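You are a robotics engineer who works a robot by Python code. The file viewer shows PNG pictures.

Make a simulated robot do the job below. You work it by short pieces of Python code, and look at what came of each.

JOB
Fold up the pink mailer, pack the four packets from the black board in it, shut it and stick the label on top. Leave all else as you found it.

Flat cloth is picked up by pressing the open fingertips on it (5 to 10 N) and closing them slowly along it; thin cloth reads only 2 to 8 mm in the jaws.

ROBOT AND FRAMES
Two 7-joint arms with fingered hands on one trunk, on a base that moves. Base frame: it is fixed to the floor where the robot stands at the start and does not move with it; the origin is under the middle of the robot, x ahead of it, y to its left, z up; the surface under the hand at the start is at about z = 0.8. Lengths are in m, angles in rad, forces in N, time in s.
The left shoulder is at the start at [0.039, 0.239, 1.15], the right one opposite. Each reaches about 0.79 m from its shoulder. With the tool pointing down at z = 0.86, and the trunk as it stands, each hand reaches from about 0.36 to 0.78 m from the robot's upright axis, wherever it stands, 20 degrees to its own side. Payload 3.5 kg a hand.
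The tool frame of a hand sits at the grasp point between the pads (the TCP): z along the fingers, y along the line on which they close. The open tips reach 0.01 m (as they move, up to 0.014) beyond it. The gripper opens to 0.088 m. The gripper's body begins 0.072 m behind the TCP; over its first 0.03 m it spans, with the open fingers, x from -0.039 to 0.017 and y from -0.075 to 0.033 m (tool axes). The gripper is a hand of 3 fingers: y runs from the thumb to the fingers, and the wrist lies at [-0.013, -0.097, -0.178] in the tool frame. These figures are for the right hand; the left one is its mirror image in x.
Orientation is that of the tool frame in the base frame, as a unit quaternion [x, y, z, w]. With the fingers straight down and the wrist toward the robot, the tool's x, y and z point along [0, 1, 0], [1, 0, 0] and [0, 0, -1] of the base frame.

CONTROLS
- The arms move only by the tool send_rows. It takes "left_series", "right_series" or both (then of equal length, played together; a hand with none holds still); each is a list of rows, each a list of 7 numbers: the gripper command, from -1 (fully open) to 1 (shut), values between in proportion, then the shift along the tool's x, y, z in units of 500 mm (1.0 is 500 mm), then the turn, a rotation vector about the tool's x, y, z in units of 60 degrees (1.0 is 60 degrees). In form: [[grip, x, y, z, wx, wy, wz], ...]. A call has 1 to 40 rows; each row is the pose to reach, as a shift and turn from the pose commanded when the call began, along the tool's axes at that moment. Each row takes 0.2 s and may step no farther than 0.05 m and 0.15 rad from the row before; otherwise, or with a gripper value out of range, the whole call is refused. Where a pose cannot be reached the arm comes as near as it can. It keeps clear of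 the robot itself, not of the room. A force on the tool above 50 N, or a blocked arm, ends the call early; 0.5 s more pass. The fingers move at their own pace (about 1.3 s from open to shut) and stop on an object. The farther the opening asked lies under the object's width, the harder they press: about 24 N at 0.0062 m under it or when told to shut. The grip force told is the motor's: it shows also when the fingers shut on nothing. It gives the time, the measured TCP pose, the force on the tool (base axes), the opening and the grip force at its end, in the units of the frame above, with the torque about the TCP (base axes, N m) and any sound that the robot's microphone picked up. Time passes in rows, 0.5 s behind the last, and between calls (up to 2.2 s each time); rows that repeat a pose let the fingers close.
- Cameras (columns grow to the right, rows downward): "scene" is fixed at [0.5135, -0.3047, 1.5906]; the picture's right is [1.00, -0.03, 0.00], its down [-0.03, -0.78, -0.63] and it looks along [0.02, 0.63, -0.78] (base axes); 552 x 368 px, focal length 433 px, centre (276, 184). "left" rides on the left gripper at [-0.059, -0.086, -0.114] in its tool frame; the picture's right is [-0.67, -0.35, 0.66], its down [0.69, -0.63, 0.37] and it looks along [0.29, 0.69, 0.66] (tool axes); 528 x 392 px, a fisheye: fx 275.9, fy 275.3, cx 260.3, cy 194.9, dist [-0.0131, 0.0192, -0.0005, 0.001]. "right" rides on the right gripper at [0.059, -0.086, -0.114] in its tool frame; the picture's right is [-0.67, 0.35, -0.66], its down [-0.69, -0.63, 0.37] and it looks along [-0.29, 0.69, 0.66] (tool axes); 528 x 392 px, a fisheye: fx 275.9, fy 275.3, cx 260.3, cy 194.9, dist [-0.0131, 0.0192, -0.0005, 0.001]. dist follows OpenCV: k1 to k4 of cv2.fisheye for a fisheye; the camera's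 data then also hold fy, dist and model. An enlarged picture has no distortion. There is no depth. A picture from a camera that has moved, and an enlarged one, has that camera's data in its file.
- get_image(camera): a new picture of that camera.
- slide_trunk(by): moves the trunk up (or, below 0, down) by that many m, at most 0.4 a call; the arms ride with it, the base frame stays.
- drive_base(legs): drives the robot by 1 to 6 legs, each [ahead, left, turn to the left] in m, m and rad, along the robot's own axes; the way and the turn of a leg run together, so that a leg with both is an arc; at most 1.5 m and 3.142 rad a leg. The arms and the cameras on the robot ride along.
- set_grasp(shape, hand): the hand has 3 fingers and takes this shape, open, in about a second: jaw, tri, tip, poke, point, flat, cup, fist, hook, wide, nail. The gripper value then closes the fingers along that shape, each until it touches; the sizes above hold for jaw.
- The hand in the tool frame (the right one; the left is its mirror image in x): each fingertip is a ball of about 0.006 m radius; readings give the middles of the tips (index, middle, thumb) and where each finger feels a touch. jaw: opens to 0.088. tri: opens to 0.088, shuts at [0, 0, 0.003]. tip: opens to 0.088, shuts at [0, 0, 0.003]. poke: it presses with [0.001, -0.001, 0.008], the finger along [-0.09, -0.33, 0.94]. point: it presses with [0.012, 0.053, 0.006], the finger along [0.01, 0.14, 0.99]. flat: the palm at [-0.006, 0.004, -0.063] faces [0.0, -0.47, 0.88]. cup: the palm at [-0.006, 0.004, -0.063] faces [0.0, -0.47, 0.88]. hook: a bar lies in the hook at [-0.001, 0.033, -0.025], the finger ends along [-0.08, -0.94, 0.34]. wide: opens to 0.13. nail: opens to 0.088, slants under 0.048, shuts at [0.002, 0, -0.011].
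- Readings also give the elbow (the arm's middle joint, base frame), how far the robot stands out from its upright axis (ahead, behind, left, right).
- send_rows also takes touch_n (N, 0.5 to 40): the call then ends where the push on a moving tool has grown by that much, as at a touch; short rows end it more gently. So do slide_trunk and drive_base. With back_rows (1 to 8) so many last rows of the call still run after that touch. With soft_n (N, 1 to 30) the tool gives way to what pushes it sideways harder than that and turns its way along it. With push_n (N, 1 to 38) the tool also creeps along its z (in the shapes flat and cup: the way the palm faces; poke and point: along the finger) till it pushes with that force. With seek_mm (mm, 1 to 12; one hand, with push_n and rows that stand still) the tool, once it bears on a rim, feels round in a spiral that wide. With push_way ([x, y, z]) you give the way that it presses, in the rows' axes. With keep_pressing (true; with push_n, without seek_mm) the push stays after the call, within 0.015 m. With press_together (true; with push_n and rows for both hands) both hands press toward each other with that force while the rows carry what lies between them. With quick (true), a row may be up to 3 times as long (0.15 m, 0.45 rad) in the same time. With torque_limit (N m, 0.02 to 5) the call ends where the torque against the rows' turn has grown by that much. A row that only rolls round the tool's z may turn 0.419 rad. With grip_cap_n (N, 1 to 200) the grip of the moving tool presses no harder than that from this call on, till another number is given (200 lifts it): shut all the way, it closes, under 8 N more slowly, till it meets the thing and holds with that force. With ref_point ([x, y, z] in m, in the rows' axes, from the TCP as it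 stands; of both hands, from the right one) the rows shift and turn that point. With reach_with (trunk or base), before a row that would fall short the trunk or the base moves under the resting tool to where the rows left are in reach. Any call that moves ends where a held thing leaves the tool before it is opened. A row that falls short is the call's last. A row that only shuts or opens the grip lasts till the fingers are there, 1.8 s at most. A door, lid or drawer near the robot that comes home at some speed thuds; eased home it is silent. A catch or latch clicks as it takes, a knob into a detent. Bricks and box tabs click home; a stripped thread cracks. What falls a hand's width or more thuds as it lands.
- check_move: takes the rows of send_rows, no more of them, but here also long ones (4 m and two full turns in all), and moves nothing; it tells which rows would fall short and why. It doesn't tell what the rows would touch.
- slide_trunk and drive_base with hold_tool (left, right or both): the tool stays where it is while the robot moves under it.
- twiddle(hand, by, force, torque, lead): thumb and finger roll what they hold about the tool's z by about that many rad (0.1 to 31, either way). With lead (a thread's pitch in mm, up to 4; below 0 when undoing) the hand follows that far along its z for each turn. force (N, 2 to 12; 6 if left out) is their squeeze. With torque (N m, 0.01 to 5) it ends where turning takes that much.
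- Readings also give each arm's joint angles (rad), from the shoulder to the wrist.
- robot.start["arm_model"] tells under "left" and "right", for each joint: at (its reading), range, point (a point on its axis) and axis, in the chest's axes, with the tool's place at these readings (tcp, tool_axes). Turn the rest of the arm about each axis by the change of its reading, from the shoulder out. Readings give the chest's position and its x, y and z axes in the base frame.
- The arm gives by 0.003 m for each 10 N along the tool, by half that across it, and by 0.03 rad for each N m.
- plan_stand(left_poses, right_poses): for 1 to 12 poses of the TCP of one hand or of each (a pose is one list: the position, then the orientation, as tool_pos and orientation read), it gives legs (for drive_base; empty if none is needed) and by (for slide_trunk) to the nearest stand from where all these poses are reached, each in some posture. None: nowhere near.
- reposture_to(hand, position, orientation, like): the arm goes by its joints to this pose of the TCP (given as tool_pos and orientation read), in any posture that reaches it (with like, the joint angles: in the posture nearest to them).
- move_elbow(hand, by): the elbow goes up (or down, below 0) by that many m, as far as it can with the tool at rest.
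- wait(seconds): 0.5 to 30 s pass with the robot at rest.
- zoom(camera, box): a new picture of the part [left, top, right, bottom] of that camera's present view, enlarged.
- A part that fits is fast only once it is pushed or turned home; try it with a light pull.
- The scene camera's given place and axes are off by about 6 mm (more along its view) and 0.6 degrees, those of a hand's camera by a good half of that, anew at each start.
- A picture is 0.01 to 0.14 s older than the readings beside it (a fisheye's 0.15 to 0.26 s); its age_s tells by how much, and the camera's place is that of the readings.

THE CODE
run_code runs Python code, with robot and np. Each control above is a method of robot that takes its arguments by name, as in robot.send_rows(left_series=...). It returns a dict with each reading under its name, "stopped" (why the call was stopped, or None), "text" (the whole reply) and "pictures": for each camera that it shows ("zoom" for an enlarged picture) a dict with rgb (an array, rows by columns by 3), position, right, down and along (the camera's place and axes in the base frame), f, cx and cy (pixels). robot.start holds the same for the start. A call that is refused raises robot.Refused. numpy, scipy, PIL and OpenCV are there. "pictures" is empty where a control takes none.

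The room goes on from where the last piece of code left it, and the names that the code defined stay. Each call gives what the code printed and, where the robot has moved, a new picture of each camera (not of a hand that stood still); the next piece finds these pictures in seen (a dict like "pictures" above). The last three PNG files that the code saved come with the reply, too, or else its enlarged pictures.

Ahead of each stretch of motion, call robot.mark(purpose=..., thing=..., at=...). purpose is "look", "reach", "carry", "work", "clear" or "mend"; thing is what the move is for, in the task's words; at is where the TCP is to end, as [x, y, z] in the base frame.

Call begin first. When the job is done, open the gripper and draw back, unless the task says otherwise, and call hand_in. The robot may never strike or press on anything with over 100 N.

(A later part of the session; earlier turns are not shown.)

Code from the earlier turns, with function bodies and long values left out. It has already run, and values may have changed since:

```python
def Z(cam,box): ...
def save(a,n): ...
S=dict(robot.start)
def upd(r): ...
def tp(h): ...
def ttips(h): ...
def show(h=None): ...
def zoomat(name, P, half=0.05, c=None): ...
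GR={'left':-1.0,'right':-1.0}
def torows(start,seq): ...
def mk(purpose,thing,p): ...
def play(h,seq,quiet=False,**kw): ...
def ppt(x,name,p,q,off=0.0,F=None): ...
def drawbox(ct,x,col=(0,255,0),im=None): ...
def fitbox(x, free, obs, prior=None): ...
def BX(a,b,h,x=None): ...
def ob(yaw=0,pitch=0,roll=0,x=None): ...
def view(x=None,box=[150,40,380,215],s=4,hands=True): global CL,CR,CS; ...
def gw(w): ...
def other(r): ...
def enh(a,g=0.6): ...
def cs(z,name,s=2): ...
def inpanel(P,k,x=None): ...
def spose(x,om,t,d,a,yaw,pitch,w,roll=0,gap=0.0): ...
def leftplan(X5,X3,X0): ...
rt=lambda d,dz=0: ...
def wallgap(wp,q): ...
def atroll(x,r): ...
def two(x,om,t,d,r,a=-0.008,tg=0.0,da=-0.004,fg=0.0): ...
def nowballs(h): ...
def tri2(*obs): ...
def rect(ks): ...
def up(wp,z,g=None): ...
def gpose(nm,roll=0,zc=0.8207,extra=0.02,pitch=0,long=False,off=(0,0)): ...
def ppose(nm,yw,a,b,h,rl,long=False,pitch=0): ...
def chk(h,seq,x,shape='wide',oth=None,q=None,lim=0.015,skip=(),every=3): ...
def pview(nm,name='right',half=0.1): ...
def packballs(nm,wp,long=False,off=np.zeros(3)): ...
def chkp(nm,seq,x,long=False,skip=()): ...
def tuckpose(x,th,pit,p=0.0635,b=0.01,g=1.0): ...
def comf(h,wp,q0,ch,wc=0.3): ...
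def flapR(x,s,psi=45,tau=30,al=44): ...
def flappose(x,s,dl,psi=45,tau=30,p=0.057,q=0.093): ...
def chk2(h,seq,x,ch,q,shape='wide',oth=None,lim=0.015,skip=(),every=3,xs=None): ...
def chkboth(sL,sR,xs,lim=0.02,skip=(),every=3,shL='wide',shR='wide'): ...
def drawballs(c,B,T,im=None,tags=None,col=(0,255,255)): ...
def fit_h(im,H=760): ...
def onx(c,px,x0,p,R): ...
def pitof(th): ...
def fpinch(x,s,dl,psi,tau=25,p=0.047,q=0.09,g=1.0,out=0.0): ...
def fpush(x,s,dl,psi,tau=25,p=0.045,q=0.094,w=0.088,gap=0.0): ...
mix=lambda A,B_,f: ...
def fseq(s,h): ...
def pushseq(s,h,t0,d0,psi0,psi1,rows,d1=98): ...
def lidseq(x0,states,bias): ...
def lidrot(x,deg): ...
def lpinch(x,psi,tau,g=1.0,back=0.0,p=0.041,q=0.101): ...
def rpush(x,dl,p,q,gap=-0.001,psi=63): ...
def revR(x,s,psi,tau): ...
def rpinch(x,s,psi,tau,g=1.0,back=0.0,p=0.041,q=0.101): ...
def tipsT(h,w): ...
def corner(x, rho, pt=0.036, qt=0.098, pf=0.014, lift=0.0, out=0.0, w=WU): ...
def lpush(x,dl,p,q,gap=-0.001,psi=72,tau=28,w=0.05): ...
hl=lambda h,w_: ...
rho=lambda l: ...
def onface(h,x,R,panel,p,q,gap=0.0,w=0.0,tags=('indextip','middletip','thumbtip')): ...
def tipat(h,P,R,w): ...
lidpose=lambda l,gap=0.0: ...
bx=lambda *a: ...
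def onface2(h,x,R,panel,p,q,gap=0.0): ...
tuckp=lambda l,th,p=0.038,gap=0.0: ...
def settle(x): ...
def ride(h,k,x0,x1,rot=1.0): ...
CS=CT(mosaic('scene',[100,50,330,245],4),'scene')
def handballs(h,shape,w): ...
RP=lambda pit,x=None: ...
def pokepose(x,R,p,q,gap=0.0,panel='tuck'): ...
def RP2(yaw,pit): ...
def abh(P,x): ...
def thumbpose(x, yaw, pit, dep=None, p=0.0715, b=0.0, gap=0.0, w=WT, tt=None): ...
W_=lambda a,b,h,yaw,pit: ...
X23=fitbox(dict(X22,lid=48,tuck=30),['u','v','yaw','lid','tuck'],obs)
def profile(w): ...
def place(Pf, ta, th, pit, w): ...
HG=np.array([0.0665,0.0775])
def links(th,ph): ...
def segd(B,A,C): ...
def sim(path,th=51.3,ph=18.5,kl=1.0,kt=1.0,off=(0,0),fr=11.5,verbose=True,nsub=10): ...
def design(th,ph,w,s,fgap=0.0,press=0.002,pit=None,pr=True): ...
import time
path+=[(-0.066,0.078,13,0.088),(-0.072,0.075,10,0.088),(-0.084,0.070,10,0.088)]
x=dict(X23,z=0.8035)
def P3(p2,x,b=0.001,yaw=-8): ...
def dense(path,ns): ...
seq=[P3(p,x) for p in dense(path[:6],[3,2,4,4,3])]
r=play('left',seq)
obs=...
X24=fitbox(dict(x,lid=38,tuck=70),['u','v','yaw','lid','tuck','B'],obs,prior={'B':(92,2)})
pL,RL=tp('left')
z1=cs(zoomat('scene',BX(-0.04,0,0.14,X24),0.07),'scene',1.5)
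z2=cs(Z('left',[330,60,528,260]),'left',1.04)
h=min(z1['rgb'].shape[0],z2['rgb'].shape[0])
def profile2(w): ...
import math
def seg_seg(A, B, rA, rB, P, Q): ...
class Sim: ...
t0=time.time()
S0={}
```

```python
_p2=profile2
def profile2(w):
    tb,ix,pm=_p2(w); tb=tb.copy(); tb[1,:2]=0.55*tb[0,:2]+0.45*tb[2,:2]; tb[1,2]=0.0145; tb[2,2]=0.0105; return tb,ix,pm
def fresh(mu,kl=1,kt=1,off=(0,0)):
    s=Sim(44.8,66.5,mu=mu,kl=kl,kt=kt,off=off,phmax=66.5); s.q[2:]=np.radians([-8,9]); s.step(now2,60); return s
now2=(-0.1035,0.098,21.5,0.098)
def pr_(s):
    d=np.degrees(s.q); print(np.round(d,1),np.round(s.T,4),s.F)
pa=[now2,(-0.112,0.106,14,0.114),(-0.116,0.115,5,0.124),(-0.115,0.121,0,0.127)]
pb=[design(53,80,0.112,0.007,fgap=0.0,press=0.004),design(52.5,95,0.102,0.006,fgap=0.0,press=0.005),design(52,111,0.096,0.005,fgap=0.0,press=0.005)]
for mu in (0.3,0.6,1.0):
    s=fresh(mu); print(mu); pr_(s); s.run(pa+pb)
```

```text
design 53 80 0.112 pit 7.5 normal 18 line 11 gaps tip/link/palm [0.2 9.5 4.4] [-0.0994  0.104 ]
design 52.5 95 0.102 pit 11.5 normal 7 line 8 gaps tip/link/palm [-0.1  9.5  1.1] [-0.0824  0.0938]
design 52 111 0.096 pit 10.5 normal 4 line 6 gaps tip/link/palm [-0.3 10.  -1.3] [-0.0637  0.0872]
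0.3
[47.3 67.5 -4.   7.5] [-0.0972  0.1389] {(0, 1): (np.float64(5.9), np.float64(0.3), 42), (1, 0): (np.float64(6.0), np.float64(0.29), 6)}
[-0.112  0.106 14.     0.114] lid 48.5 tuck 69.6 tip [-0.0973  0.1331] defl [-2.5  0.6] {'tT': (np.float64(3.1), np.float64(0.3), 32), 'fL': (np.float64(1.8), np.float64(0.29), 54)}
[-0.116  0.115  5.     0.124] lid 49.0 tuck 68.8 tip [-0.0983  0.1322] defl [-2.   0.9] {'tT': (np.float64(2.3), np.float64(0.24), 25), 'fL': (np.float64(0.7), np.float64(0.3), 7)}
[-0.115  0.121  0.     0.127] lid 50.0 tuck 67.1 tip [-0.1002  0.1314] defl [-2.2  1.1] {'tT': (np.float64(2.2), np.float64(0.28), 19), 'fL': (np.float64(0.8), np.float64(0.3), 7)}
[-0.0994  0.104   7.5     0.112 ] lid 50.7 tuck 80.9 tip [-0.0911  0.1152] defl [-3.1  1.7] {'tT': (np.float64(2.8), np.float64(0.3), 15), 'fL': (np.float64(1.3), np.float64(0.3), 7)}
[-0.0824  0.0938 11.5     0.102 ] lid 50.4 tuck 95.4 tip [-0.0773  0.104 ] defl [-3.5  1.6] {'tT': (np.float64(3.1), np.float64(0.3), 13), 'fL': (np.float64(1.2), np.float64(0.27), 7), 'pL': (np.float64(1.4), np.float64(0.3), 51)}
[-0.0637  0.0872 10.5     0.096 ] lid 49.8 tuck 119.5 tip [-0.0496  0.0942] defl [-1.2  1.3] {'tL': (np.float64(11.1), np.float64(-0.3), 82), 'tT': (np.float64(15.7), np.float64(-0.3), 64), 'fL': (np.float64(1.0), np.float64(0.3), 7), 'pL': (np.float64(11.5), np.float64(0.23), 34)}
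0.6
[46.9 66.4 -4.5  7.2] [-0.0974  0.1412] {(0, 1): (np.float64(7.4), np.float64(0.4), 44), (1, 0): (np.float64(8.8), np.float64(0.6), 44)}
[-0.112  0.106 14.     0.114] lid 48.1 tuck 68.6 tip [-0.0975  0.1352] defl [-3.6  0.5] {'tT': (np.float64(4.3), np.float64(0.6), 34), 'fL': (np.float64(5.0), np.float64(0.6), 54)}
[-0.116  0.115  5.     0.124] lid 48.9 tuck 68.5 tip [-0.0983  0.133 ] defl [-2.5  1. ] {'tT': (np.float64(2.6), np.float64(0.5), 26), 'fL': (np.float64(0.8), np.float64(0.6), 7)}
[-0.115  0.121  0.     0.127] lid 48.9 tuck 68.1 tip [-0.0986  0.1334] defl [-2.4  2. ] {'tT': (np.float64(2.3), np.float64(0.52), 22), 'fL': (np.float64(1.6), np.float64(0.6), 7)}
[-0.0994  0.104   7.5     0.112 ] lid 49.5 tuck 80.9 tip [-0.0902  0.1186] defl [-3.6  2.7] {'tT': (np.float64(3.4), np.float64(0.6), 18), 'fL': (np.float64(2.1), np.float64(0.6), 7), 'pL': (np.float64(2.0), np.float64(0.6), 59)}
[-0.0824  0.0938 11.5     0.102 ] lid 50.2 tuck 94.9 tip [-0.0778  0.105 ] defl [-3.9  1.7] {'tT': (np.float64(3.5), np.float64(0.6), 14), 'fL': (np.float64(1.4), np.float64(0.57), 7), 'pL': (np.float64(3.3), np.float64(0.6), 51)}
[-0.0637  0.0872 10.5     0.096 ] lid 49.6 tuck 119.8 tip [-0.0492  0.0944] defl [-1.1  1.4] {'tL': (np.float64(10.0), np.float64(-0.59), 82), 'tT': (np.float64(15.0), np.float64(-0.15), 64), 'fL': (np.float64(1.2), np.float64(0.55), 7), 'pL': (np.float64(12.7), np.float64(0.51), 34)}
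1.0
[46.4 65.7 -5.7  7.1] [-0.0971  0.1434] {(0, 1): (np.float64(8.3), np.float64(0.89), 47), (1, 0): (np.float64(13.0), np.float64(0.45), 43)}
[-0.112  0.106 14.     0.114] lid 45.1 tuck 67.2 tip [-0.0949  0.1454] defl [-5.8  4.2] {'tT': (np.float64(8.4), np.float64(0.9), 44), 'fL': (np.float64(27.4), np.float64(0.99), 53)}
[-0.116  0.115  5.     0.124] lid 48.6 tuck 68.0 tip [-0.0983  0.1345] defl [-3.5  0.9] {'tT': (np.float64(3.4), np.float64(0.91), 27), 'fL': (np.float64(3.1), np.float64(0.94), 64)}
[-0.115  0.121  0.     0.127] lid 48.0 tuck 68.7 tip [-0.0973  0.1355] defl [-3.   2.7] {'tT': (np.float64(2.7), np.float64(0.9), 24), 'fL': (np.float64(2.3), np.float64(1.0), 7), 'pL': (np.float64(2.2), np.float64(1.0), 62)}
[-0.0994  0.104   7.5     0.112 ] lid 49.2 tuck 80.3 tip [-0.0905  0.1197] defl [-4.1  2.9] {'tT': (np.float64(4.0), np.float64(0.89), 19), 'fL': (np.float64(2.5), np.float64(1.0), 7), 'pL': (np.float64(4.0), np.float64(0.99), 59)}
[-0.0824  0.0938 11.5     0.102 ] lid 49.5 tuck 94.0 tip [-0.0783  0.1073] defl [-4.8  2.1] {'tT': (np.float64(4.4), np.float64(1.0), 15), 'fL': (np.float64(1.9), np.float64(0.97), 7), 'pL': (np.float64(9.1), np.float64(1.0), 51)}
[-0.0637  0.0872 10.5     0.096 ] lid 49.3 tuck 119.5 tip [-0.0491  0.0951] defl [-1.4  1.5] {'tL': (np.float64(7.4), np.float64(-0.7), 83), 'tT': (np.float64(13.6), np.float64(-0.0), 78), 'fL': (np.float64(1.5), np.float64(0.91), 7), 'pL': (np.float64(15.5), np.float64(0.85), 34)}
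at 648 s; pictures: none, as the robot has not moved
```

```python
pa=[now2,(-0.112,0.109,13,0.116),(-0.116,0.120,2,0.126),(-0.1125,0.129,-5,0.128)]
pb=[design(50,80,0.110,0.006,pit=7,press=0.004),design(50,95,0.094,0.004,pit=19,press=0.005),design(50,111,0.080,0.003,pit=29,press=0.005)]
pc=[(-0.0645,0.082,26,0.080),(-0.066,0.075,22,0.080),(-0.086,0.071,16,0.086)]
for mu in (0.3,0.6,1.0):
    s=fresh(mu); print(mu); s.run(pa+pb+pc)
```

```text
design 50 80 0.11 pit 7 normal 17 line 14 gaps tip/link/palm [ 3.9 12.5  7.6] [-0.0969  0.1137]
design 50 95 0.094 pit 19 normal -6 line 11 gaps tip/link/palm [ 6.  11.1  7.7] [-0.0801  0.101 ]
design 50 111 0.08 pit 29 normal -25 line 8 gaps tip/link/palm [6.5 7.9 3.9] [-0.0611  0.0922]
0.3
[-0.112  0.109 13.     0.116] lid 47.6 tuck 69.9 tip [-0.0962  0.1352] defl [-2.4  0.2] {'tT': (np.float64(2.9), np.float64(0.27), 31), 'fL': (np.float64(1.5), np.float64(0.3), 55)}
[-0.116  0.12   2.     0.126] lid 48.8 tuck 67.7 tip [-0.0987  0.1342] defl [-2.1  1. ] {'tT': (np.float64(2.2), np.float64(0.3), 23), 'fL': (np.float64(0.7), np.float64(0.22), 7)}
[-0.1125  0.129  -5.      0.128 ] lid 51.7 tuck 62.9 tip [-0.104   0.1312] defl [-2.3  0.8] {'tT': (np.float64(1.9), np.float64(0.3), 11), 'fL': (np.float64(0.6), np.float64(0.13), 7)}
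[-0.0969  0.1137  7.      0.11  ] lid 51.7 tuck 78.5 tip [-0.0937  0.1147] defl [-3.4  0. ] {'tT': (np.float64(2.7), np.float64(0.22), 7)}
[-0.0801  0.101  19.      0.094 ] lid 50.5 tuck 95.0 tip [-0.0778  0.1042] defl [-3.6  0. ] {'tT': (np.float64(2.9), np.float64(-0.12), 8)}
[-0.0611  0.0922 29.      0.08  ] lid 46.3 tuck 106.3 tip [-0.0636  0.107 ] defl [-3.7 -0. ] {'tT': (np.float64(3.5), np.float64(-0.14), 16), 'fL': (np.float64(2.2), np.float64(0.15), 61)}
[-0.0645  0.082  26.      0.08  ] lid 50.5 tuck 104.9 tip [-0.0671  0.098 ] defl [-4.1  3.6] {'tT': (np.float64(4.2), np.float64(0.24), 17), 'fL': (np.float64(2.6), np.float64(0.28), 7), 'pL': (np.float64(12.6), np.float64(0.29), 62)}
[-0.066  0.075 22.     0.08 ] lid 56.7 tuck 107.0 tip [-0.0659  0.0828] defl [-4.1  6.2] {'tT': (np.float64(3.7), np.float64(0.3), 10), 'fL': (np.float64(4.7), np.float64(0.3), 6), 'pL': (np.float64(1.2), np.float64(0.3), 51)}
[-0.086  0.071 16.     0.086] lid 74.9 tuck 80.1 tip [-0.0935  0.0477] defl [-3.3  4. ] {'tT': (np.float64(2.4), np.float64(0.3), 7), 'fL': (np.float64(2.6), np.float64(-0.3), 7)}
0.6
[-0.112  0.109 13.     0.116] lid 47.2 tuck 68.9 tip [-0.0964  0.1374] defl [-3.5  0.1] {'tT': (np.float64(4.1), np.float64(0.6), 33), 'fL': (np.float64(4.8), np.float64(0.6), 54)}
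[-0.116  0.12   2.     0.126] lid 48.0 tuck 68.3 tip [-0.0975  0.1359] defl [-2.3  1.7] {'tT': (np.float64(2.4), np.float64(0.46), 25), 'fL': (np.float64(1.3), np.float64(0.6), 7)}
[-0.1125  0.129  -5.      0.128 ] lid 49.1 tuck 65.7 tip [-0.1     0.1355] defl [-2.6  2.7] {'tT': (np.float64(2.3), np.float64(0.6), 16), 'fL': (np.float64(2.2), np.float64(0.58), 7)}
[-0.0969  0.1137  7.      0.11  ] lid 47.6 tuck 80.5 tip [-0.0891  0.1242] defl [-3.1  0. ] {'tT': (np.float64(2.8), np.float64(0.19), 14)}
[-0.0801  0.101  19.      0.094 ] lid 46.7 tuck 93.7 tip [-0.077   0.1147] defl [-3.1  0. ] {'tT': (np.float64(2.9), np.float64(-0.17), 15)}
[-0.0611  0.0922 29.      0.08  ] lid 46.4 tuck 107.2 tip [-0.0627  0.1063] defl [-3.2 -0.1] {'tT': (np.float64(3.0), np.float64(-0.35), 15), 'fL': (np.float64(1.4), np.float64(0.31), 61)}
[-0.0645  0.082  26.      0.08  ] lid 50.7 tuck 105.3 tip [-0.0667  0.0972] defl [-4.   3.4] {'tT': (np.float64(4.0), np.float64(0.19), 16), 'fL': (np.float64(2.6), np.float64(0.57), 7), 'pL': (np.float64(11.6), np.float64(0.38), 62)}
[-0.066  0.075 22.     0.08 ] lid 56.3 tuck 106.0 tip [-0.0671  0.0839] defl [-4.8  6.4] {'tT': (np.float64(4.5), np.float64(0.6), 11), 'fL': (np.float64(5.3), np.float64(0.59), 6), 'pL': (np.float64(3.9), np.float64(0.6), 51)}
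[-0.086  0.071 16.     0.086] lid 71.2 tuck 84.8 tip [-0.0899  0.0555] defl [-3.5  7.5] {'tT': (np.float64(2.3), np.float64(0.6), 7), 'fL': (np.float64(4.1), np.float64(-0.6), 6)}
1.0
[-0.112  0.109 13.     0.116] lid 44.1 tuck 67.8 tip [-0.0934  0.1475] defl [-5.8  4. ] {'tT': (np.float64(8.2), np.float64(0.94), 44), 'fL': (np.float64(28.2), np.float64(0.98), 54)}
[-0.116  0.12   2.     0.126] lid 47.6 tuck 68.0 tip [-0.0973  0.1371] defl [-3.   1.8] {'tT': (np.float64(2.9), np.float64(0.86), 26), 'fL': (np.float64(2.5), np.float64(0.89), 7)}
[-0.1125  0.129  -5.      0.128 ] lid 47.4 tuck 67.5 tip [-0.0973  0.1384] defl [-2.8  3.9] {'tT': (np.float64(2.6), np.float64(0.82), 19), 'fL': (np.float64(3.5), np.float64(1.0), 7)}
[-0.0969  0.1137  7.      0.11  ] lid 45.5 tuck 81.3 tip [-0.0867  0.1291] defl [-2.9  1. ] {'tT': (np.float64(2.8), np.float64(0.31), 19), 'fL': (np.float64(0.6), np.float64(-0.78), 7)}
[-0.0801  0.101  19.      0.094 ] lid 45.0 tuck 92.2 tip [-0.0772  0.12  ] defl [-3.4  0.3] {'tT': (np.float64(3.4), np.float64(0.21), 20), 'fL': (np.float64(1.3), np.float64(-1.0), 62)}
[-0.0611  0.0922 29.      0.08  ] lid 45.9 tuck 103.1 tip [-0.0669  0.1098] defl [-5.6  0.1] {'tT': (np.float64(5.3), np.float64(0.58), 19), 'fL': (np.float64(5.4), np.float64(-0.11), 61)}
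[-0.0645  0.082  26.      0.08  ] lid 49.9 tuck 103.5 tip [-0.0685  0.1001] defl [-4.9  3.9] {'tT': (np.float64(4.7), np.float64(0.69), 19), 'fL': (np.float64(4.6), np.float64(0.87), 6), 'pL': (np.float64(14.5), np.float64(0.18), 63)}
[-0.066  0.075 22.     0.08 ] lid 54.4 tuck 102.5 tip [-0.0709  0.0899] defl [-6.8  7.7] {'tT': (np.float64(7.3), np.float64(1.0), 16), 'fL': (np.float64(6.7), np.float64(0.99), 6), 'pL': (np.float64(19.5), np.float64(1.0), 52)}
[-0.086  0.071 16.     0.086] lid 63.8 tuck 90.7 tip [-0.085   0.0725] defl [-4.3 13.1] {'tT': (np.float64(3.6), np.float64(0.73), 7), 'fL': (np.float64(9.8), np.float64(0.21), 5)}
at 648 s; pictures: none, as the robot has not moved
```

```python
pa=[now2,(-0.114,0.111,14,0.118),(-0.117,0.122,2,0.127),(-0.1125,0.130,-5,0.129),(-0.109,0.135,-7.5,0.129),(-0.106,0.139,-9.5,0.129)]
for mu in (0.3,0.6,1.0):
    s=fresh(mu); print(mu); s.run(pa)
seq=[P3(p,X24) for p in dense(pa[:4],[2,3,2])]
print(np.round(seq[0][0]-tp('left')[0],4))
chk('left',seq,X24,'wide',nowballs('right'),lim=0.02,skip=('tuck','lid'))
```

```text
0.3
[-0.114  0.111 14.     0.118] lid 46.7 tuck 68.0 tip [-0.0963  0.14  ] defl [-2.  0.] {'tT': (np.float64(2.7), np.float64(0.16), 35)}
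[-0.117  0.122  2.     0.127] lid 47.6 tuck 67.4 tip [-0.0976  0.1379] defl [-2.   0.8] {'tT': (np.float64(2.2), np.float64(0.3), 26), 'fL': (np.float64(0.6), np.float64(0.3), 7)}
[-0.1125  0.13   -5.      0.129 ] lid 50.5 tuck 63.9 tip [-0.1023  0.1336] defl [-2.3  0.7] {'tT': (np.float64(2.0), np.float64(0.3), 12), 'fL': (np.float64(0.5), np.float64(0.08), 7)}
[-0.109  0.135 -7.5    0.129] lid 50.7 tuck 62.8 tip [-0.1031  0.1343] defl [-2.2  0. ] {'tT': (np.float64(1.8), np.float64(0.22), 8)}
[-0.106  0.139 -9.5    0.129] lid 54.4 tuck 55.0 tip [-0.1103  0.132 ] defl [-1.8  0. ] {'tT': (np.float64(1.3), np.float64(0.3), 7)}
0.6
[-0.114  0.111 14.     0.118] lid 46.0 tuck 66.8 tip [-0.0961  0.1434] defl [-3.4  0.5] {'tT': (np.float64(4.4), np.float64(0.57), 38), 'fL': (np.float64(4.4), np.float64(0.59), 51)}
[-0.117  0.122  2.     0.127] lid 47.4 tuck 67.2 tip [-0.0975  0.1387] defl [-2.5  1. ] {'tT': (np.float64(2.5), np.float64(0.53), 27), 'fL': (np.float64(0.8), np.float64(0.6), 7)}
[-0.1125  0.13   -5.      0.129 ] lid 47.7 tuck 67.0 tip [-0.0979  0.1382] defl [-2.6  2.7] {'tT': (np.float64(2.4), np.float64(0.6), 18), 'fL': (np.float64(2.2), np.float64(0.6), 7)}
[-0.109  0.135 -7.5    0.129] lid 48.0 tuck 65.9 tip [-0.0988  0.1385] defl [-2.5  1.7] {'tT': (np.float64(2.2), np.float64(0.51), 13), 'fL': (np.float64(1.3), np.float64(0.38), 7)}
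[-0.106  0.139 -9.5    0.129] lid 48.1 tuck 65.0 tip [-0.0994  0.1392] defl [-2.5  0.9] {'tT': (np.float64(2.0), np.float64(0.43), 9), 'fL': (np.float64(0.7), np.float64(0.21), 7)}
1.0
[-0.114  0.111 14.     0.118] lid 43.8 tuck 66.7 tip [-0.0936  0.1494] defl [-4.2  3.1] {'tT': (np.float64(5.5), np.float64(1.0), 44), 'fL': (np.float64(19.3), np.float64(0.95), 50)}
[-0.117  0.122  2.     0.127] lid 47.2 tuck 66.7 tip [-0.0975  0.1399] defl [-3.3  0.8] {'tT': (np.float64(3.1), np.float64(0.96), 28), 'fL': (np.float64(2.7), np.float64(0.97), 65)}
[-0.1125  0.13   -5.      0.129 ] lid 46.6 tuck 68.0 tip [-0.0962  0.1402] defl [-3.   3.5] {'tT': (np.float64(2.5), np.float64(0.94), 20), 'fL': (np.float64(3.0), np.float64(1.0), 7)}
[-0.109  0.135 -7.5    0.129] lid 46.6 tuck 67.4 tip [-0.0965  0.1409] defl [-2.9  2.7] {'tT': (np.float64(2.4), np.float64(0.8), 15), 'fL': (np.float64(2.3), np.float64(0.8), 7)}
[-0.106  0.139 -9.5    0.129] lid 46.6 tuck 66.7 tip [-0.0968  0.1417] defl [-2.8  1.9] {'tT': (np.float64(2.3), np.float64(0.76), 12), 'fL': (np.float64(1.7), np.float64(0.75), 7)}
[0.0034 0.0014 0.001 ]
0 0.0 [ 0.6  0.7 -1.2  1.9  0.3 -0.8  1.2] [0.11 0.54 1.12] []
3 0.0 [ 0.8  0.6 -1.3  1.8  0.7 -1.   1.1] [0.16 0.53 1.15] []
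6 0.0 [ 1.   0.6 -1.3  1.7  1.  -1.1  1.1] [0.19 0.52 1.17] []
at 648 s; pictures: none, as the robot has not moved
```

```python
CMD={'left':P3(path[5],x)[:2]}
def playc(h,seq,**kw):
    r=upd(robot.send_rows(**{h+'_series':torows(CMD[h],seq)},**kw)); GR[h]=seq[-1][2]
    if r['stopped'] is None: CMD[h]=seq[-1][:2]
    else: CMD[h]=tp(h)
    show(h); print('   touch',S.get(h+'_touch') if (h+'_touch') in r else None,other(r),S[h+'_fingertips'],S[h+'_moment'],'cmd-meas',np.round(CMD[h][0]-tp(h)[0],4)); return r
pa=[(-0.0987-0.0022,0.0951,20.5,0.098),(-0.118,0.1035,20,0.12),(-0.119,0.114,10,0.126),(-0.117,0.123,2,0.128),(-0.1125,0.131,-5,0.129),(-0.109,0.135,-7.5,0.129)]
for mu in (0.6,1.0): print(fresh(mu).run([now2]+pa[1:],verbose=False))
x=dict(X24,u=0.4875)
seq=[P3(p,x) for p in dense(pa,[2,2,2,2,1])]
print(np.round(seq[0][0]-CMD['left'][0],4),np.round(seq[1][0]-CMD['left'][0],4))
mk('work','fold the tuck of the pink mailer',seq[-1][0])
r=playc('left',seq); print(abh(ttips('left'),x))
view(dict(x,lid=45,tuck=66),box=[110,40,290,190],s=5)
```

```text
[(47, 64, 45, np.float64(9.3)), (48, 66, 34, np.float64(7.1)), (47, 67, 26, np.float64(3.2)), (47, 67, 18, np.float64(2.5)), (47, 67, 14, np.float64(2.4))]
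[(45, 65, 50, np.float64(16.8)), (46, 65, 38, np.float64(24.8)), (47, 67, 28, np.float64(11.6)), (46, 68, 21, np.float64(3.0)), (46, 68, 16, np.float64(2.7))]
[-0.0013  0.0006  0.0028] [-0.0035  0.0002  0.0055]
left p [0.4454 0.2685 0.9172] y [ 0.934 -0.333 -0.126] z [-0.119  0.039 -0.992] F [-0.7 -0.4  2.9] w 0.1279 gf 0.0 elb [0.196 0.52  1.17 ] q [ 0.96  0.58 -1.32  1.69  1.03 -1.16  1.06]
t 650.5 stopped None chest z 1.3064
   touch [None, [0.0085, 0.0643, -0.002], [-0.0026, -0.0527, -0.0171]] [] [[-0.0048, 0.068, -0.0106], [0.009, 0.0661, -0.0078], [-0.0025, -0.0706, -0.013]] [-0.01, -0.07, 0.01] cmd-meas [ 0.0004  0.001  -0.0006]
[[ 0.0264 -0.0243  0.116 ]
 [ 0.0261 -0.0103  0.1134]
 [-0.1091 -0.0022  0.1358]]
at 654 s; pictures: scene, left, a.png, b.png
```

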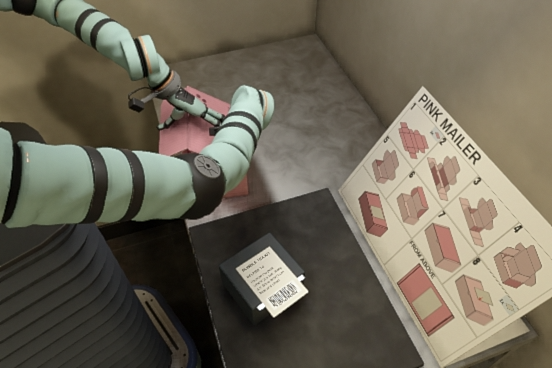

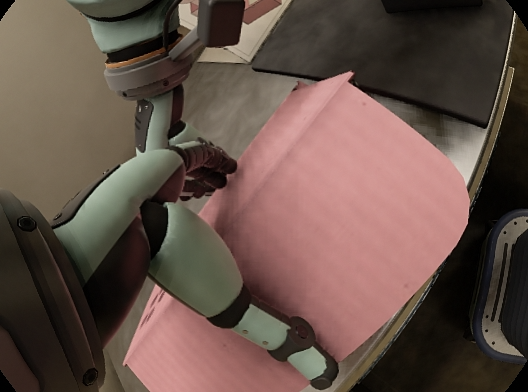

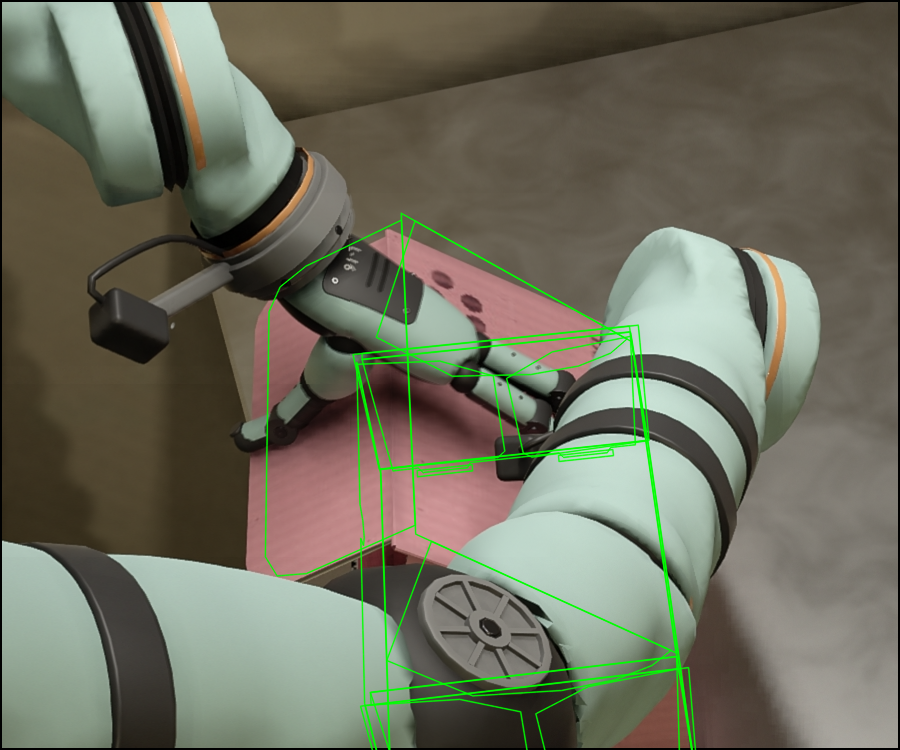

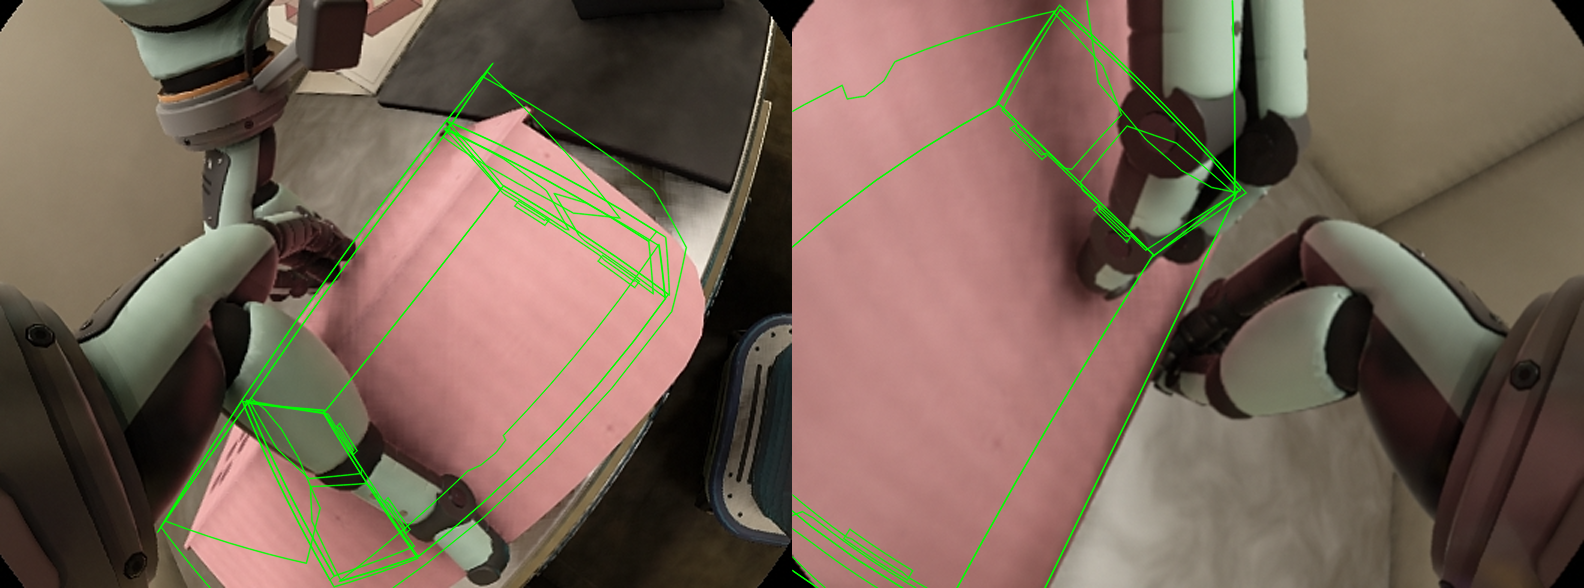

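```python
r=upd(robot.wait(seconds=0.8)); print([l for l in r['text'].split('\n') if l.startswith('left') and any(k in l for k in('touch','mean force','moment','tips'))])
view(dict(x,lid=50,tuck=60),box=[110,40,290,190],s=5)
obs=[(CS,387,229,'lid',0.1345,0.103,-0.0015),(CS,393,548,'lid',0.1345,-0.103,-0.0015),(CS,247,565,'tuck',0.0715,-0.078,-0.0015),(CL,530,107,'lid',0.1345,-0.103,-0.0015),(CL,703,315,'tuck',0.0715,-0.078,-0.0015),(CL,186,548,'lid',0.1345,0.103,-0.0015),(CS,692,667,'oR',0.080,0.0705,-0.0015),(CL,446,122,'oR',0.080,0.0705,-0.0015)]
X25=fitbox(dict(x,lid=50,tuck=60),['u','v','yaw','lid','tuck'],obs)
pL,RL=tp('left')
print('tip',abh(ppt(X25,'tuck',0.0715,0),X25),(ppt(X25,'tuck',0.0715,0)-pL)@RL,abh(ttips('left'),X25))
print(inpanel([pL+RL@np.array(S['left_touch'][2]),ttips('left')[2]],'tuck',X25))
save(drawbox(CS,X25),'a.png'); save(drawbox(CL,X25),'b.png')
z1=cs(zoomat('scene',ttips('left')[2],0.035),'scene',1.5); z2=cs(Z('left',[240,270,400,392]),'left',1.04)
h=min(z1['rgb'].shape[0],z2['rgb'].shape[0]); save(np.hstack([enh(z1['rgb'])[:h],enh(z2['rgb'])[:h]]),'c.png')
```

```text
['left_mean force: [-1.35, -0.27, 1.26]', 'left_moment: [-0.02, 0.02, 0.0]', 'left_fingertips: [[-0.0048, 0.068, -0.0106], [0.0085, 0.068, -0.0088], [-0.0027, -0.0715, -0.0132]]', 'left_touch: [-, -, [-0.0002, -0.0519, -0.0172]]']
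{'u': 0.4891, 'v': 0.2721, 'z': 0.8035, 'yaw': -11.6, 'F': 90.5, 'pitch': 0, 'roll': 0, 'B': 92.7, 'lid': 51.7, 'eBR': 90, 'eFR': 90, 'oR': 90, 'tR': 180, 'tuck': 57.6, 't1R': 76, 'oL': 90, 'eBL': 90, 'eFL': 90, 'tL': 180, 't1L': 78, 'dL': 89, 'dR': 89} res mm [0.7 2.2 2.  1.4 9.7 1.3 1.8 1.6]
tip [-0.1095  0.      0.1292] [ 0.0024 -0.0704 -0.0063] [[ 0.0259 -0.0263  0.1155]
 [ 0.0275 -0.0131  0.1137]
 [-0.1104 -0.005   0.1362]]
[[ 0.0506 -0.0053 -0.0006]
 [ 0.0698 -0.005  -0.0068]]
at 663 s; pictures: scene, a.png, b.png, c.png
```

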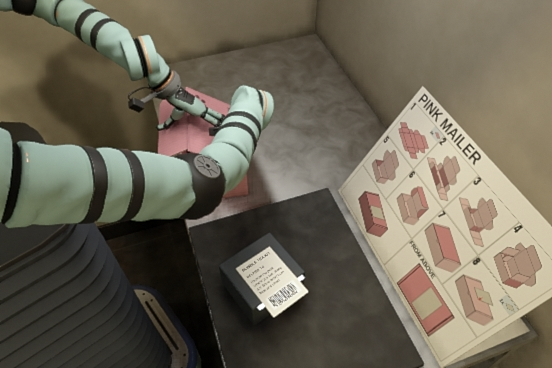

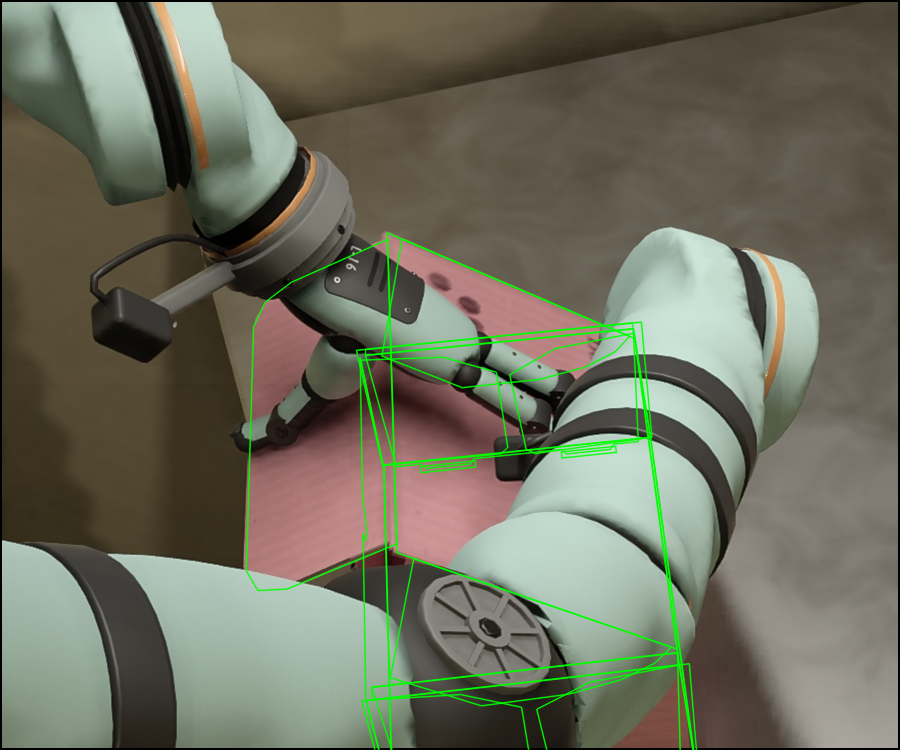

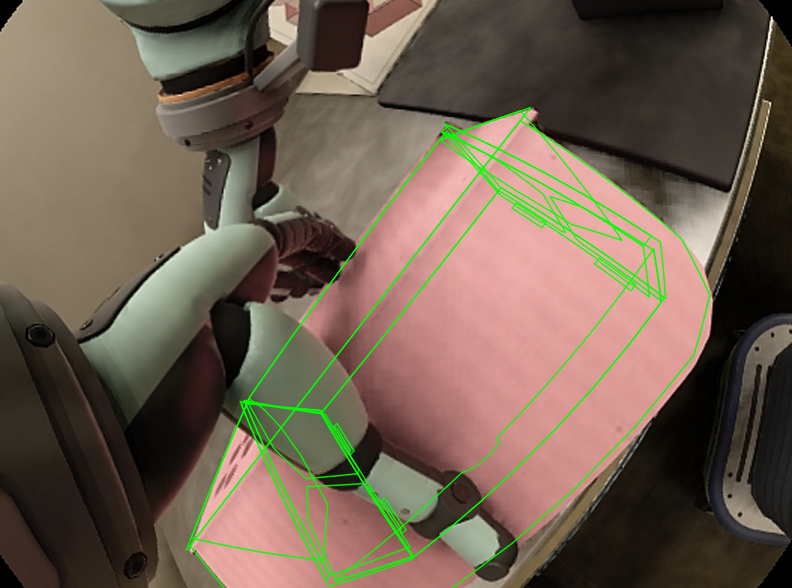

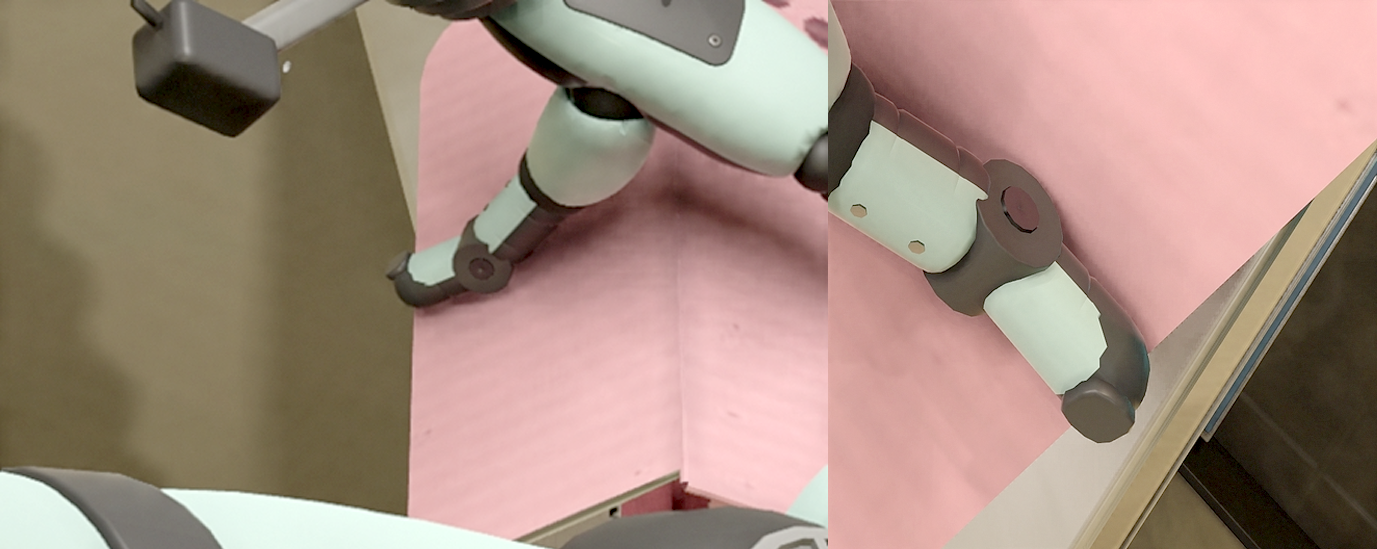

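```python
now3=(-0.109,0.1345,-7.5,0.129)
def fresh3(mu,kl=1,kt=1,off=(0,0)):
    s=Sim(54.4,57.6,mu=mu,kl=kl,kt=kt,off=off,phmax=66.5); s.step(now3,200); return s
pb=[now3,design(54,68,0.118,0.002,pit=0,press=0.004),design(53.5,80,0.106,0.002,pit=8,press=0.005),design(53,95,0.096,0.001,pit=16,press=0.0055),design(52.5,111,0.088,0.001,pit=22,press=0.006)]
e=pb[-1]
pc=[(e[0]-0.001,0.076,21,0.088),(e[0]-0.004,0.0745,16,0.088),(-0.086,0.072,13,0.092)]
for mu in (0.35,0.6,1.0):
    s=fresh3(mu); print(mu); pr_(s); s.run(pb+pc)
```

```text
design 54 68 0.118 pit 0 normal 29 line 14 gaps tip/link/palm [ 0.3 10.5 12.3] [-0.1071  0.1191]
design 53.5 80 0.106 pit 8 normal 13 line 11 gaps tip/link/palm [ 1.4 11.3 10.2] [-0.0966  0.1073]
design 53 95 0.096 pit 16 normal -2 line 8 gaps tip/link/palm [ 4.4 13.8  7.8] [-0.081   0.0969]
design 52.5 111 0.088 pit 22 normal -13 line 6 gaps tip/link/palm [ 8.7 16.8  4.7] [-0.062   0.0896]
0.35
[55.4 55.5 -1.9  0. ] [-0.111   0.1284] {(0, 1): (np.float64(1.3), np.float64(0.35), 7)}
[-0.1071  0.1191  0.      0.118 ] lid 61.0 tuck 56.2 tip [-0.1147  0.11  ] defl [-2.3  0. ] {'tT': (np.float64(1.6), np.float64(0.35), 7)}
[-0.0966  0.1073  8.      0.106 ] lid 63.6 tuck 65.0 tip [-0.1098  0.0927] defl [-3.4  0. ] {'tT': (np.float64(2.4), np.float64(0.35), 7)}
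[-0.081   0.0969 16.      0.096 ] lid 64.7 tuck 82.2 tip [-0.0941  0.075 ] defl [-4.8  0. ] {'tT': (np.float64(3.4), np.float64(0.35), 7)}
[-0.062   0.0896 22.      0.088 ] lid 64.4 tuck 98.0 tip [-0.0764  0.0673] defl [-9.7  0. ] {'tT': (np.float64(8.1), np.float64(-0.25), 6), 'wT': (np.float64(3.5), np.float64(-0.4), 2)}
[-0.063  0.076 21.     0.088] lid 68.2 tuck 95.9 tip [-0.078   0.0587] defl [-11.5   0. ] {'tL': (np.float64(1.4), np.float64(0.07), 54), 'tT': (np.float64(9.0), np.float64(-0.29), 5), 'wT': (np.float64(5.8), np.float64(-0.4), 2)}
[-0.066   0.0745 16.      0.088 ] lid 68.9 tuck 94.1 tip [-0.0797  0.0573] defl [-9.8  0. ] {'tL': (np.float64(11.2), np.float64(0.25), 53), 'wT': (np.float64(2.1), np.float64(-0.35), 2)}
[-0.086  0.072 13.     0.092] lid 74.5 tuck 79.5 tip [-0.0945  0.0493] defl [-3.6  4.8] {'tT': (np.float64(2.6), np.float64(0.35), 7), 'fL': (np.float64(3.1), np.float64(-0.35), 7)}
0.6
[55.2 55.8 -2.   0. ] [-0.1107  0.1286] {(0, 1): (np.float64(1.4), np.float64(0.46), 7)}
[-0.1071  0.1191  0.      0.118 ] lid 57.4 tuck 63.0 tip [-0.1085  0.1137] defl [-2.7  0. ] {'tT': (np.float64(1.8), np.float64(0.49), 7)}
[-0.0966  0.1073  8.      0.106 ] lid 58.5 tuck 73.9 tip [-0.101   0.0995] defl [-3.6  0. ] {'tT': (np.float64(2.3), np.float64(0.6), 7)}
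[-0.081   0.0969 16.      0.096 ] lid 58.1 tuck 90.9 tip [-0.0845  0.0873] defl [-4.1  0. ] {'tT': (np.float64(2.8), np.float64(0.4), 7)}
[-0.062   0.0896 22.      0.088 ] lid 57.4 tuck 109.6 tip [-0.0629  0.0804] defl [-4.3  0. ] {'tT': (np.float64(3.3), np.float64(0.01), 7)}
[-0.063  0.076 21.     0.088] lid 62.2 tuck 107.9 tip [-0.0646  0.0696] defl [-5.1  0. ] {'tL': (np.float64(5.0), np.float64(-0.37), 66), 'tT': (np.float64(6.0), np.float64(-0.26), 63)}
[-0.066   0.0745 16.      0.088 ] lid 62.3 tuck 104.7 tip [-0.0687  0.0703] defl [-5.2  3.1] {'tL': (np.float64(16.6), np.float64(-0.38), 68), 'tT': (np.float64(18.1), np.float64(-0.21), 64), 'fL': (np.float64(3.3), np.float64(0.6), 7), 'wT': (np.float64(1.6), np.float64(-0.18), 7)}
[-0.086  0.072 13.     0.092] lid 67.0 tuck 103.6 tip [-0.069   0.0594] defl [-0.  10.6] {'fL': (np.float64(5.9), np.float64(-0.6), 6), 'wT': (np.float64(2.8), np.float64(0.4), 17)}
1.0
[55.2 55.8 -2.   0. ] [-0.1107  0.1287] {(0, 1): (np.float64(1.4), np.float64(0.46), 7)}
[-0.1071  0.1191  0.      0.118 ] lid 57.4 tuck 63.1 tip [-0.1084  0.1137] defl [-2.7  0. ] {'tT': (np.float64(1.8), np.float64(0.49), 7)}
[-0.0966  0.1073  8.      0.106 ] lid 56.7 tuck 76.6 tip [-0.0979  0.1023] defl [-3.6  0. ] {'tT': (np.float64(2.2), np.float64(0.71), 7)}
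[-0.081   0.0969 16.      0.096 ] lid 55.5 tuck 93.6 tip [-0.0811  0.0924] defl [-3.8  0. ] {'tT': (np.float64(2.6), np.float64(0.43), 7)}
[-0.062   0.0896 22.      0.088 ] lid 54.7 tuck 110.8 tip [-0.0612  0.0861] defl [-4.  0.] {'tT': (np.float64(3.0), np.float64(0.12), 7)}
[-0.063  0.076 21.     0.088] lid 60.5 tuck 110.9 tip [-0.0613  0.073 ] defl [-3.6  0. ] {'tT': (np.float64(3.0), np.float64(-0.25), 7)}
[-0.066   0.0745 16.      0.088 ] lid 60.9 tuck 105.1 tip [-0.0683  0.0735] defl [-4.7  3.8] {'tL': (np.float64(12.2), np.float64(-0.28), 71), 'tT': (np.float64(15.6), np.float64(-0.09), 63), 'fL': (np.float64(4.5), np.float64(1.0), 6)}
[-0.086  0.072 13.     0.092] lid 65.1 tuck 104.0 tip [-0.069   0.0639] defl [-0.  12.1] {'fL': (np.float64(6.1), np.float64(-1.0), 6), 'wT': (np.float64(2.9), np.float64(0.4), 13)}
at 663 s; pictures: none, as the robot has not moved
```

```python
pb=[now3,(-0.1175,0.128,0,0.119),design(54.5,68,0.112,0.007,pit=5,press=0.003),design(54,80,0.104,0.006,pit=11,press=0.0045),design(53,95,0.096,0.004,pit=17,press=0.005),design(52.5,111,0.088,0.002,pit=22,press=0.006)]
e=pb[-1]
pc=[(e[0]-0.0015,0.076,23,0.086),(e[0]-0.006,0.0745,22,0.080),(-0.084,0.072,16,0.088)]
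for mu,off in ((0.35,(0,0)),(0.6,(0,0)),(1.0,(0,0)),(0.5,(0.002,0.002)),(0.5,(-0.002,-0.002))):
    s=fresh3(mu); s.off=off; print(mu,off); s.run(pb+pc)
```

```text
design 54.5 68 0.112 pit 5 normal 20 line 13 gaps tip/link/palm [-2.2  7.8  9.9] [-0.1107  0.1121]
design 54 80 0.104 pit 11 normal 9 line 10 gaps tip/link/palm [-0.6  9.1  7.6] [-0.0982  0.1018]
design 53 95 0.096 pit 17 normal -3 line 8 gaps tip/link/palm [ 2.5 11.7  4.9] [-0.0816  0.0936]
design 52.5 111 0.088 pit 22 normal -13 line 6 gaps tip/link/palm [ 8.1 16.2  3.9] [-0.0619  0.0888]
0.35 (0, 0)
[-0.1175  0.128   0.      0.119 ] lid 60.0 tuck 49.0 tip [-0.1176  0.1215] defl [-1.2  0. ] {'tT': (np.float64(1.1), np.float64(0.14), 7)}
[-0.1107  0.1121  5.      0.112 ] lid 62.2 tuck 57.7 tip [-0.1145  0.1045] defl [-2.3  0. ] {'tT': (np.float64(1.6), np.float64(0.35), 7)}
[-0.0982  0.1018 11.      0.104 ] lid 63.9 tuck 68.0 tip [-0.1075  0.089 ] defl [-3.3  0. ] {'tT': (np.float64(2.4), np.float64(0.35), 7)}
[-0.0816  0.0936 17.      0.096 ] lid 64.6 tuck 84.2 tip [-0.092  0.074] defl [-4.6  0. ] {'tT': (np.float64(3.2), np.float64(0.35), 7)}
[-0.0619  0.0888 22.      0.088 ] lid 63.6 tuck 98.6 tip [-0.0758  0.0692] defl [-10.   0.] {'tT': (np.float64(8.1), np.float64(-0.13), 6), 'wT': (np.float64(3.7), np.float64(-0.14), 2)}
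[-0.0634  0.076  23.      0.086 ] lid 66.6 tuck 97.2 tip [-0.0769  0.0623] defl [-11.2   0. ] {'tT': (np.float64(9.4), np.float64(-0.32), 5), 'wT': (np.float64(6.5), np.float64(-0.4), 1)}
[-0.0679  0.0745 22.      0.08  ] lid 66.6 tuck 96.9 tip [-0.0773  0.0624] defl [-8.9  0. ] {'tT': (np.float64(7.7), np.float64(-0.26), 6), 'wT': (np.float64(5.0), np.float64(-0.38), 2)}
[-0.084  0.072 16.     0.088] lid 72.0 tuck 84.8 tip [-0.0896  0.0532] defl [-3.7  4.1] {'tT': (np.float64(2.6), np.float64(0.35), 7), 'fL': (np.float64(2.9), np.float64(-0.14), 7)}
0.6 (0, 0)
[-0.1175  0.128   0.      0.119 ] lid 59.7 tuck 49.7 tip [-0.117   0.1217] defl [-1.3  0. ] {'tT': (np.float64(1.1), np.float64(0.17), 7)}
[-0.1107  0.1121  5.      0.112 ] lid 61.6 tuck 58.8 tip [-0.1135  0.1054] defl [-2.6  0. ] {'tT': (np.float64(1.6), np.float64(0.6), 7)}
[-0.0982  0.1018 11.      0.104 ] lid 62.5 tuck 70.1 tip [-0.1054  0.0912] defl [-3.7  0. ] {'tT': (np.float64(2.3), np.float64(0.6), 7)}
[-0.0816  0.0936 17.      0.096 ] lid 61.4 tuck 88.5 tip [-0.0874  0.08  ] defl [-4.2  0. ] {'tT': (np.float64(3.0), np.float64(0.37), 7)}
[-0.0619  0.0888 22.      0.088 ] lid 60.3 tuck 100.8 tip [-0.0734  0.0764] defl [-9.8  0. ] {'tT': (np.float64(8.0), np.float64(-0.13), 6), 'wT': (np.float64(4.1), np.float64(-0.13), 2)}
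[-0.0634  0.076  23.      0.086 ] lid 65.7 tuck 97.9 tip [-0.0763  0.0643] defl [-11.1   0. ] {'tT': (np.float64(9.4), np.float64(-0.32), 5), 'wT': (np.float64(6.6), np.float64(-0.4), 1)}
[-0.0679  0.0745 22.      0.08  ] lid 66.8 tuck 96.8 tip [-0.0774  0.0619] defl [-8.9  0. ] {'tT': (np.float64(7.8), np.float64(-0.32), 6), 'wT': (np.float64(5.3), np.float64(-0.4), 2)}
[-0.084  0.072 16.     0.088] lid 71.3 tuck 85.5 tip [-0.089  0.055] defl [-3.9  4.5] {'tT': (np.float64(2.5), np.float64(0.6), 7), 'fL': (np.float64(4.4), np.float64(0.3), 6)}
1.0 (0, 0)
[-0.1175  0.128   0.      0.119 ] lid 59.6 tuck 49.8 tip [-0.117   0.1218] defl [-1.3  0. ] {'tT': (np.float64(1.1), np.float64(0.18), 7)}
[-0.1107  0.1121  5.      0.112 ] lid 61.2 tuck 59.0 tip [-0.1131  0.1063] defl [-3.1  0. ] {'tT': (np.float64(1.6), np.float64(1.0), 7)}
[-0.0982  0.1018 11.      0.104 ] lid 59.4 tuck 75.1 tip [-0.1002  0.0957] defl [-3.6  0. ] {'tT': (np.float64(2.2), np.float64(0.69), 7)}
[-0.0816  0.0936 17.      0.096 ] lid 57.5 tuck 92.8 tip [-0.0824  0.0877] defl [-3.9  0. ] {'tT': (np.float64(2.7), np.float64(0.4), 7)}
[-0.0619  0.0888 22.      0.088 ] lid 55.8 tuck 110.5 tip [-0.0616  0.0837] defl [-4.2  0. ] {'tT': (np.float64(3.1), np.float64(0.14), 7)}
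[-0.0634  0.076  23.      0.086 ] lid 61.3 tuck 110.4 tip [-0.0618  0.0714] defl [-3.6  0. ] {'tT': (np.float64(3.0), np.float64(-0.26), 7)}
[-0.0679  0.0745 22.      0.08  ] lid 62.3 tuck 106.7 tip [-0.0662  0.0698] defl [-3.5  3.2] {'tT': (np.float64(2.8), np.float64(0.01), 7), 'fL': (np.float64(1.6), np.float64(-1.0), 7)}
[-0.084  0.072 16.     0.088] lid 67.9 tuck 103.3 tip [-0.069   0.0573] defl [-0.   7.5] {'fL': (np.float64(5.2), np.float64(-0.08), 6), 'wT': (np.float64(2.8), np.float64(0.4), 19)}
0.5 (0.002, 0.002)
[-0.1175  0.128   0.      0.119 ] lid 59.6 tuck 48.8 tip [-0.1174  0.1229] defl [-1.2  0. ] {'tT': (np.float64(1.1), np.float64(0.17), 7)}
[-0.1107  0.1121  5.      0.112 ] lid 61.6 tuck 58.0 tip [-0.114  0.106] defl [-2.6  0. ] {'tT': (np.float64(1.7), np.float64(0.5), 7)}
[-0.0982  0.1018 11.      0.104 ] lid 62.8 tuck 69.5 tip [-0.106  0.091] defl [-3.7  0. ] {'tT': (np.float64(2.4), np.float64(0.5), 7)}
[-0.0816  0.0936 17.      0.096 ] lid 62.3 tuck 87.8 tip [-0.0882  0.078 ] defl [-4.5  0. ] {'tT': (np.float64(3.2), np.float64(0.34), 7)}
[-0.0619  0.0888 22.      0.088 ] lid 61.4 tuck 100.2 tip [-0.0742  0.0741] defl [-10.6   0. ] {'tT': (np.float64(8.7), np.float64(-0.14), 6), 'wT': (np.float64(4.2), np.float64(-0.14), 2)}
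[-0.0634  0.076  23.      0.086 ] lid 66.7 tuck 97.2 tip [-0.0769  0.0619] defl [-12.   0.] {'tT': (np.float64(10.0), np.float64(-0.32), 5), 'wT': (np.float64(6.8), np.float64(-0.4), 1)}
[-0.0679  0.0745 22.      0.08  ] lid 67.9 tuck 96.0 tip [-0.0779  0.0594] defl [-9.7  0. ] {'tT': (np.float64(8.5), np.float64(-0.31), 6), 'wT': (np.float64(5.5), np.float64(-0.4), 2)}
[-0.084  0.072 16.     0.088] lid 70.0 tuck 88.2 tip [-0.0865  0.0572] defl [-3.8  3.4] {'tT': (np.float64(2.7), np.float64(0.47), 7), 'fL': (np.float64(3.8), np.float64(0.46), 7)}
0.5 (-0.002, -0.002)
[-0.1175  0.128   0.      0.119 ] lid 59.4 tuck 50.9 tip [-0.1163  0.1212] defl [-1.3  0. ] {'tT': (np.float64(1.2), np.float64(-0.1), 7)}
[-0.1107  0.1121  5.      0.112 ] lid 61.2 tuck 60.2 tip [-0.1124  0.1051] defl [-2.5  0. ] {'tT': (np.float64(1.6), np.float64(0.5), 7)}
[-0.0982  0.1018 11.      0.104 ] lid 62.3 tuck 70.9 tip [-0.1047  0.0911] defl [-3.4  0. ] {'tT': (np.float64(2.2), np.float64(0.5), 7)}
[-0.0816  0.0936 17.      0.096 ] lid 62.1 tuck 87.2 tip [-0.0889  0.0789] defl [-4.1  0. ] {'tT': (np.float64(2.9), np.float64(0.39), 7)}
[-0.0619  0.0888 22.      0.088 ] lid 60.9 tuck 100.4 tip [-0.0739  0.0752] defl [-9.  0.] {'tT': (np.float64(7.4), np.float64(-0.12), 6), 'wT': (np.float64(3.7), np.float64(-0.12), 2)}
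[-0.0634  0.076  23.      0.086 ] lid 66.2 tuck 97.4 tip [-0.0767  0.0631] defl [-10.3   0. ] {'tT': (np.float64(8.8), np.float64(-0.33), 6), 'wT': (np.float64(6.3), np.float64(-0.4), 1)}
[-0.0679  0.0745 22.      0.08  ] lid 67.3 tuck 96.2 tip [-0.0778  0.0609] defl [-8.1  1.2] {'tT': (np.float64(7.1), np.float64(-0.26), 6), 'fL': (np.float64(0.7), np.float64(-0.39), 7), 'wT': (np.float64(4.7), np.float64(-0.4), 2)}
[-0.084  0.072 16.     0.088] lid 73.4 tuck 82.2 tip [-0.092   0.0509] defl [-3.6  5.2] {'tT': (np.float64(2.5), np.float64(0.5), 7), 'fL': (np.float64(3.7), np.float64(-0.14), 7)}
at 663 s; pictures: none, as the robot has not moved
```

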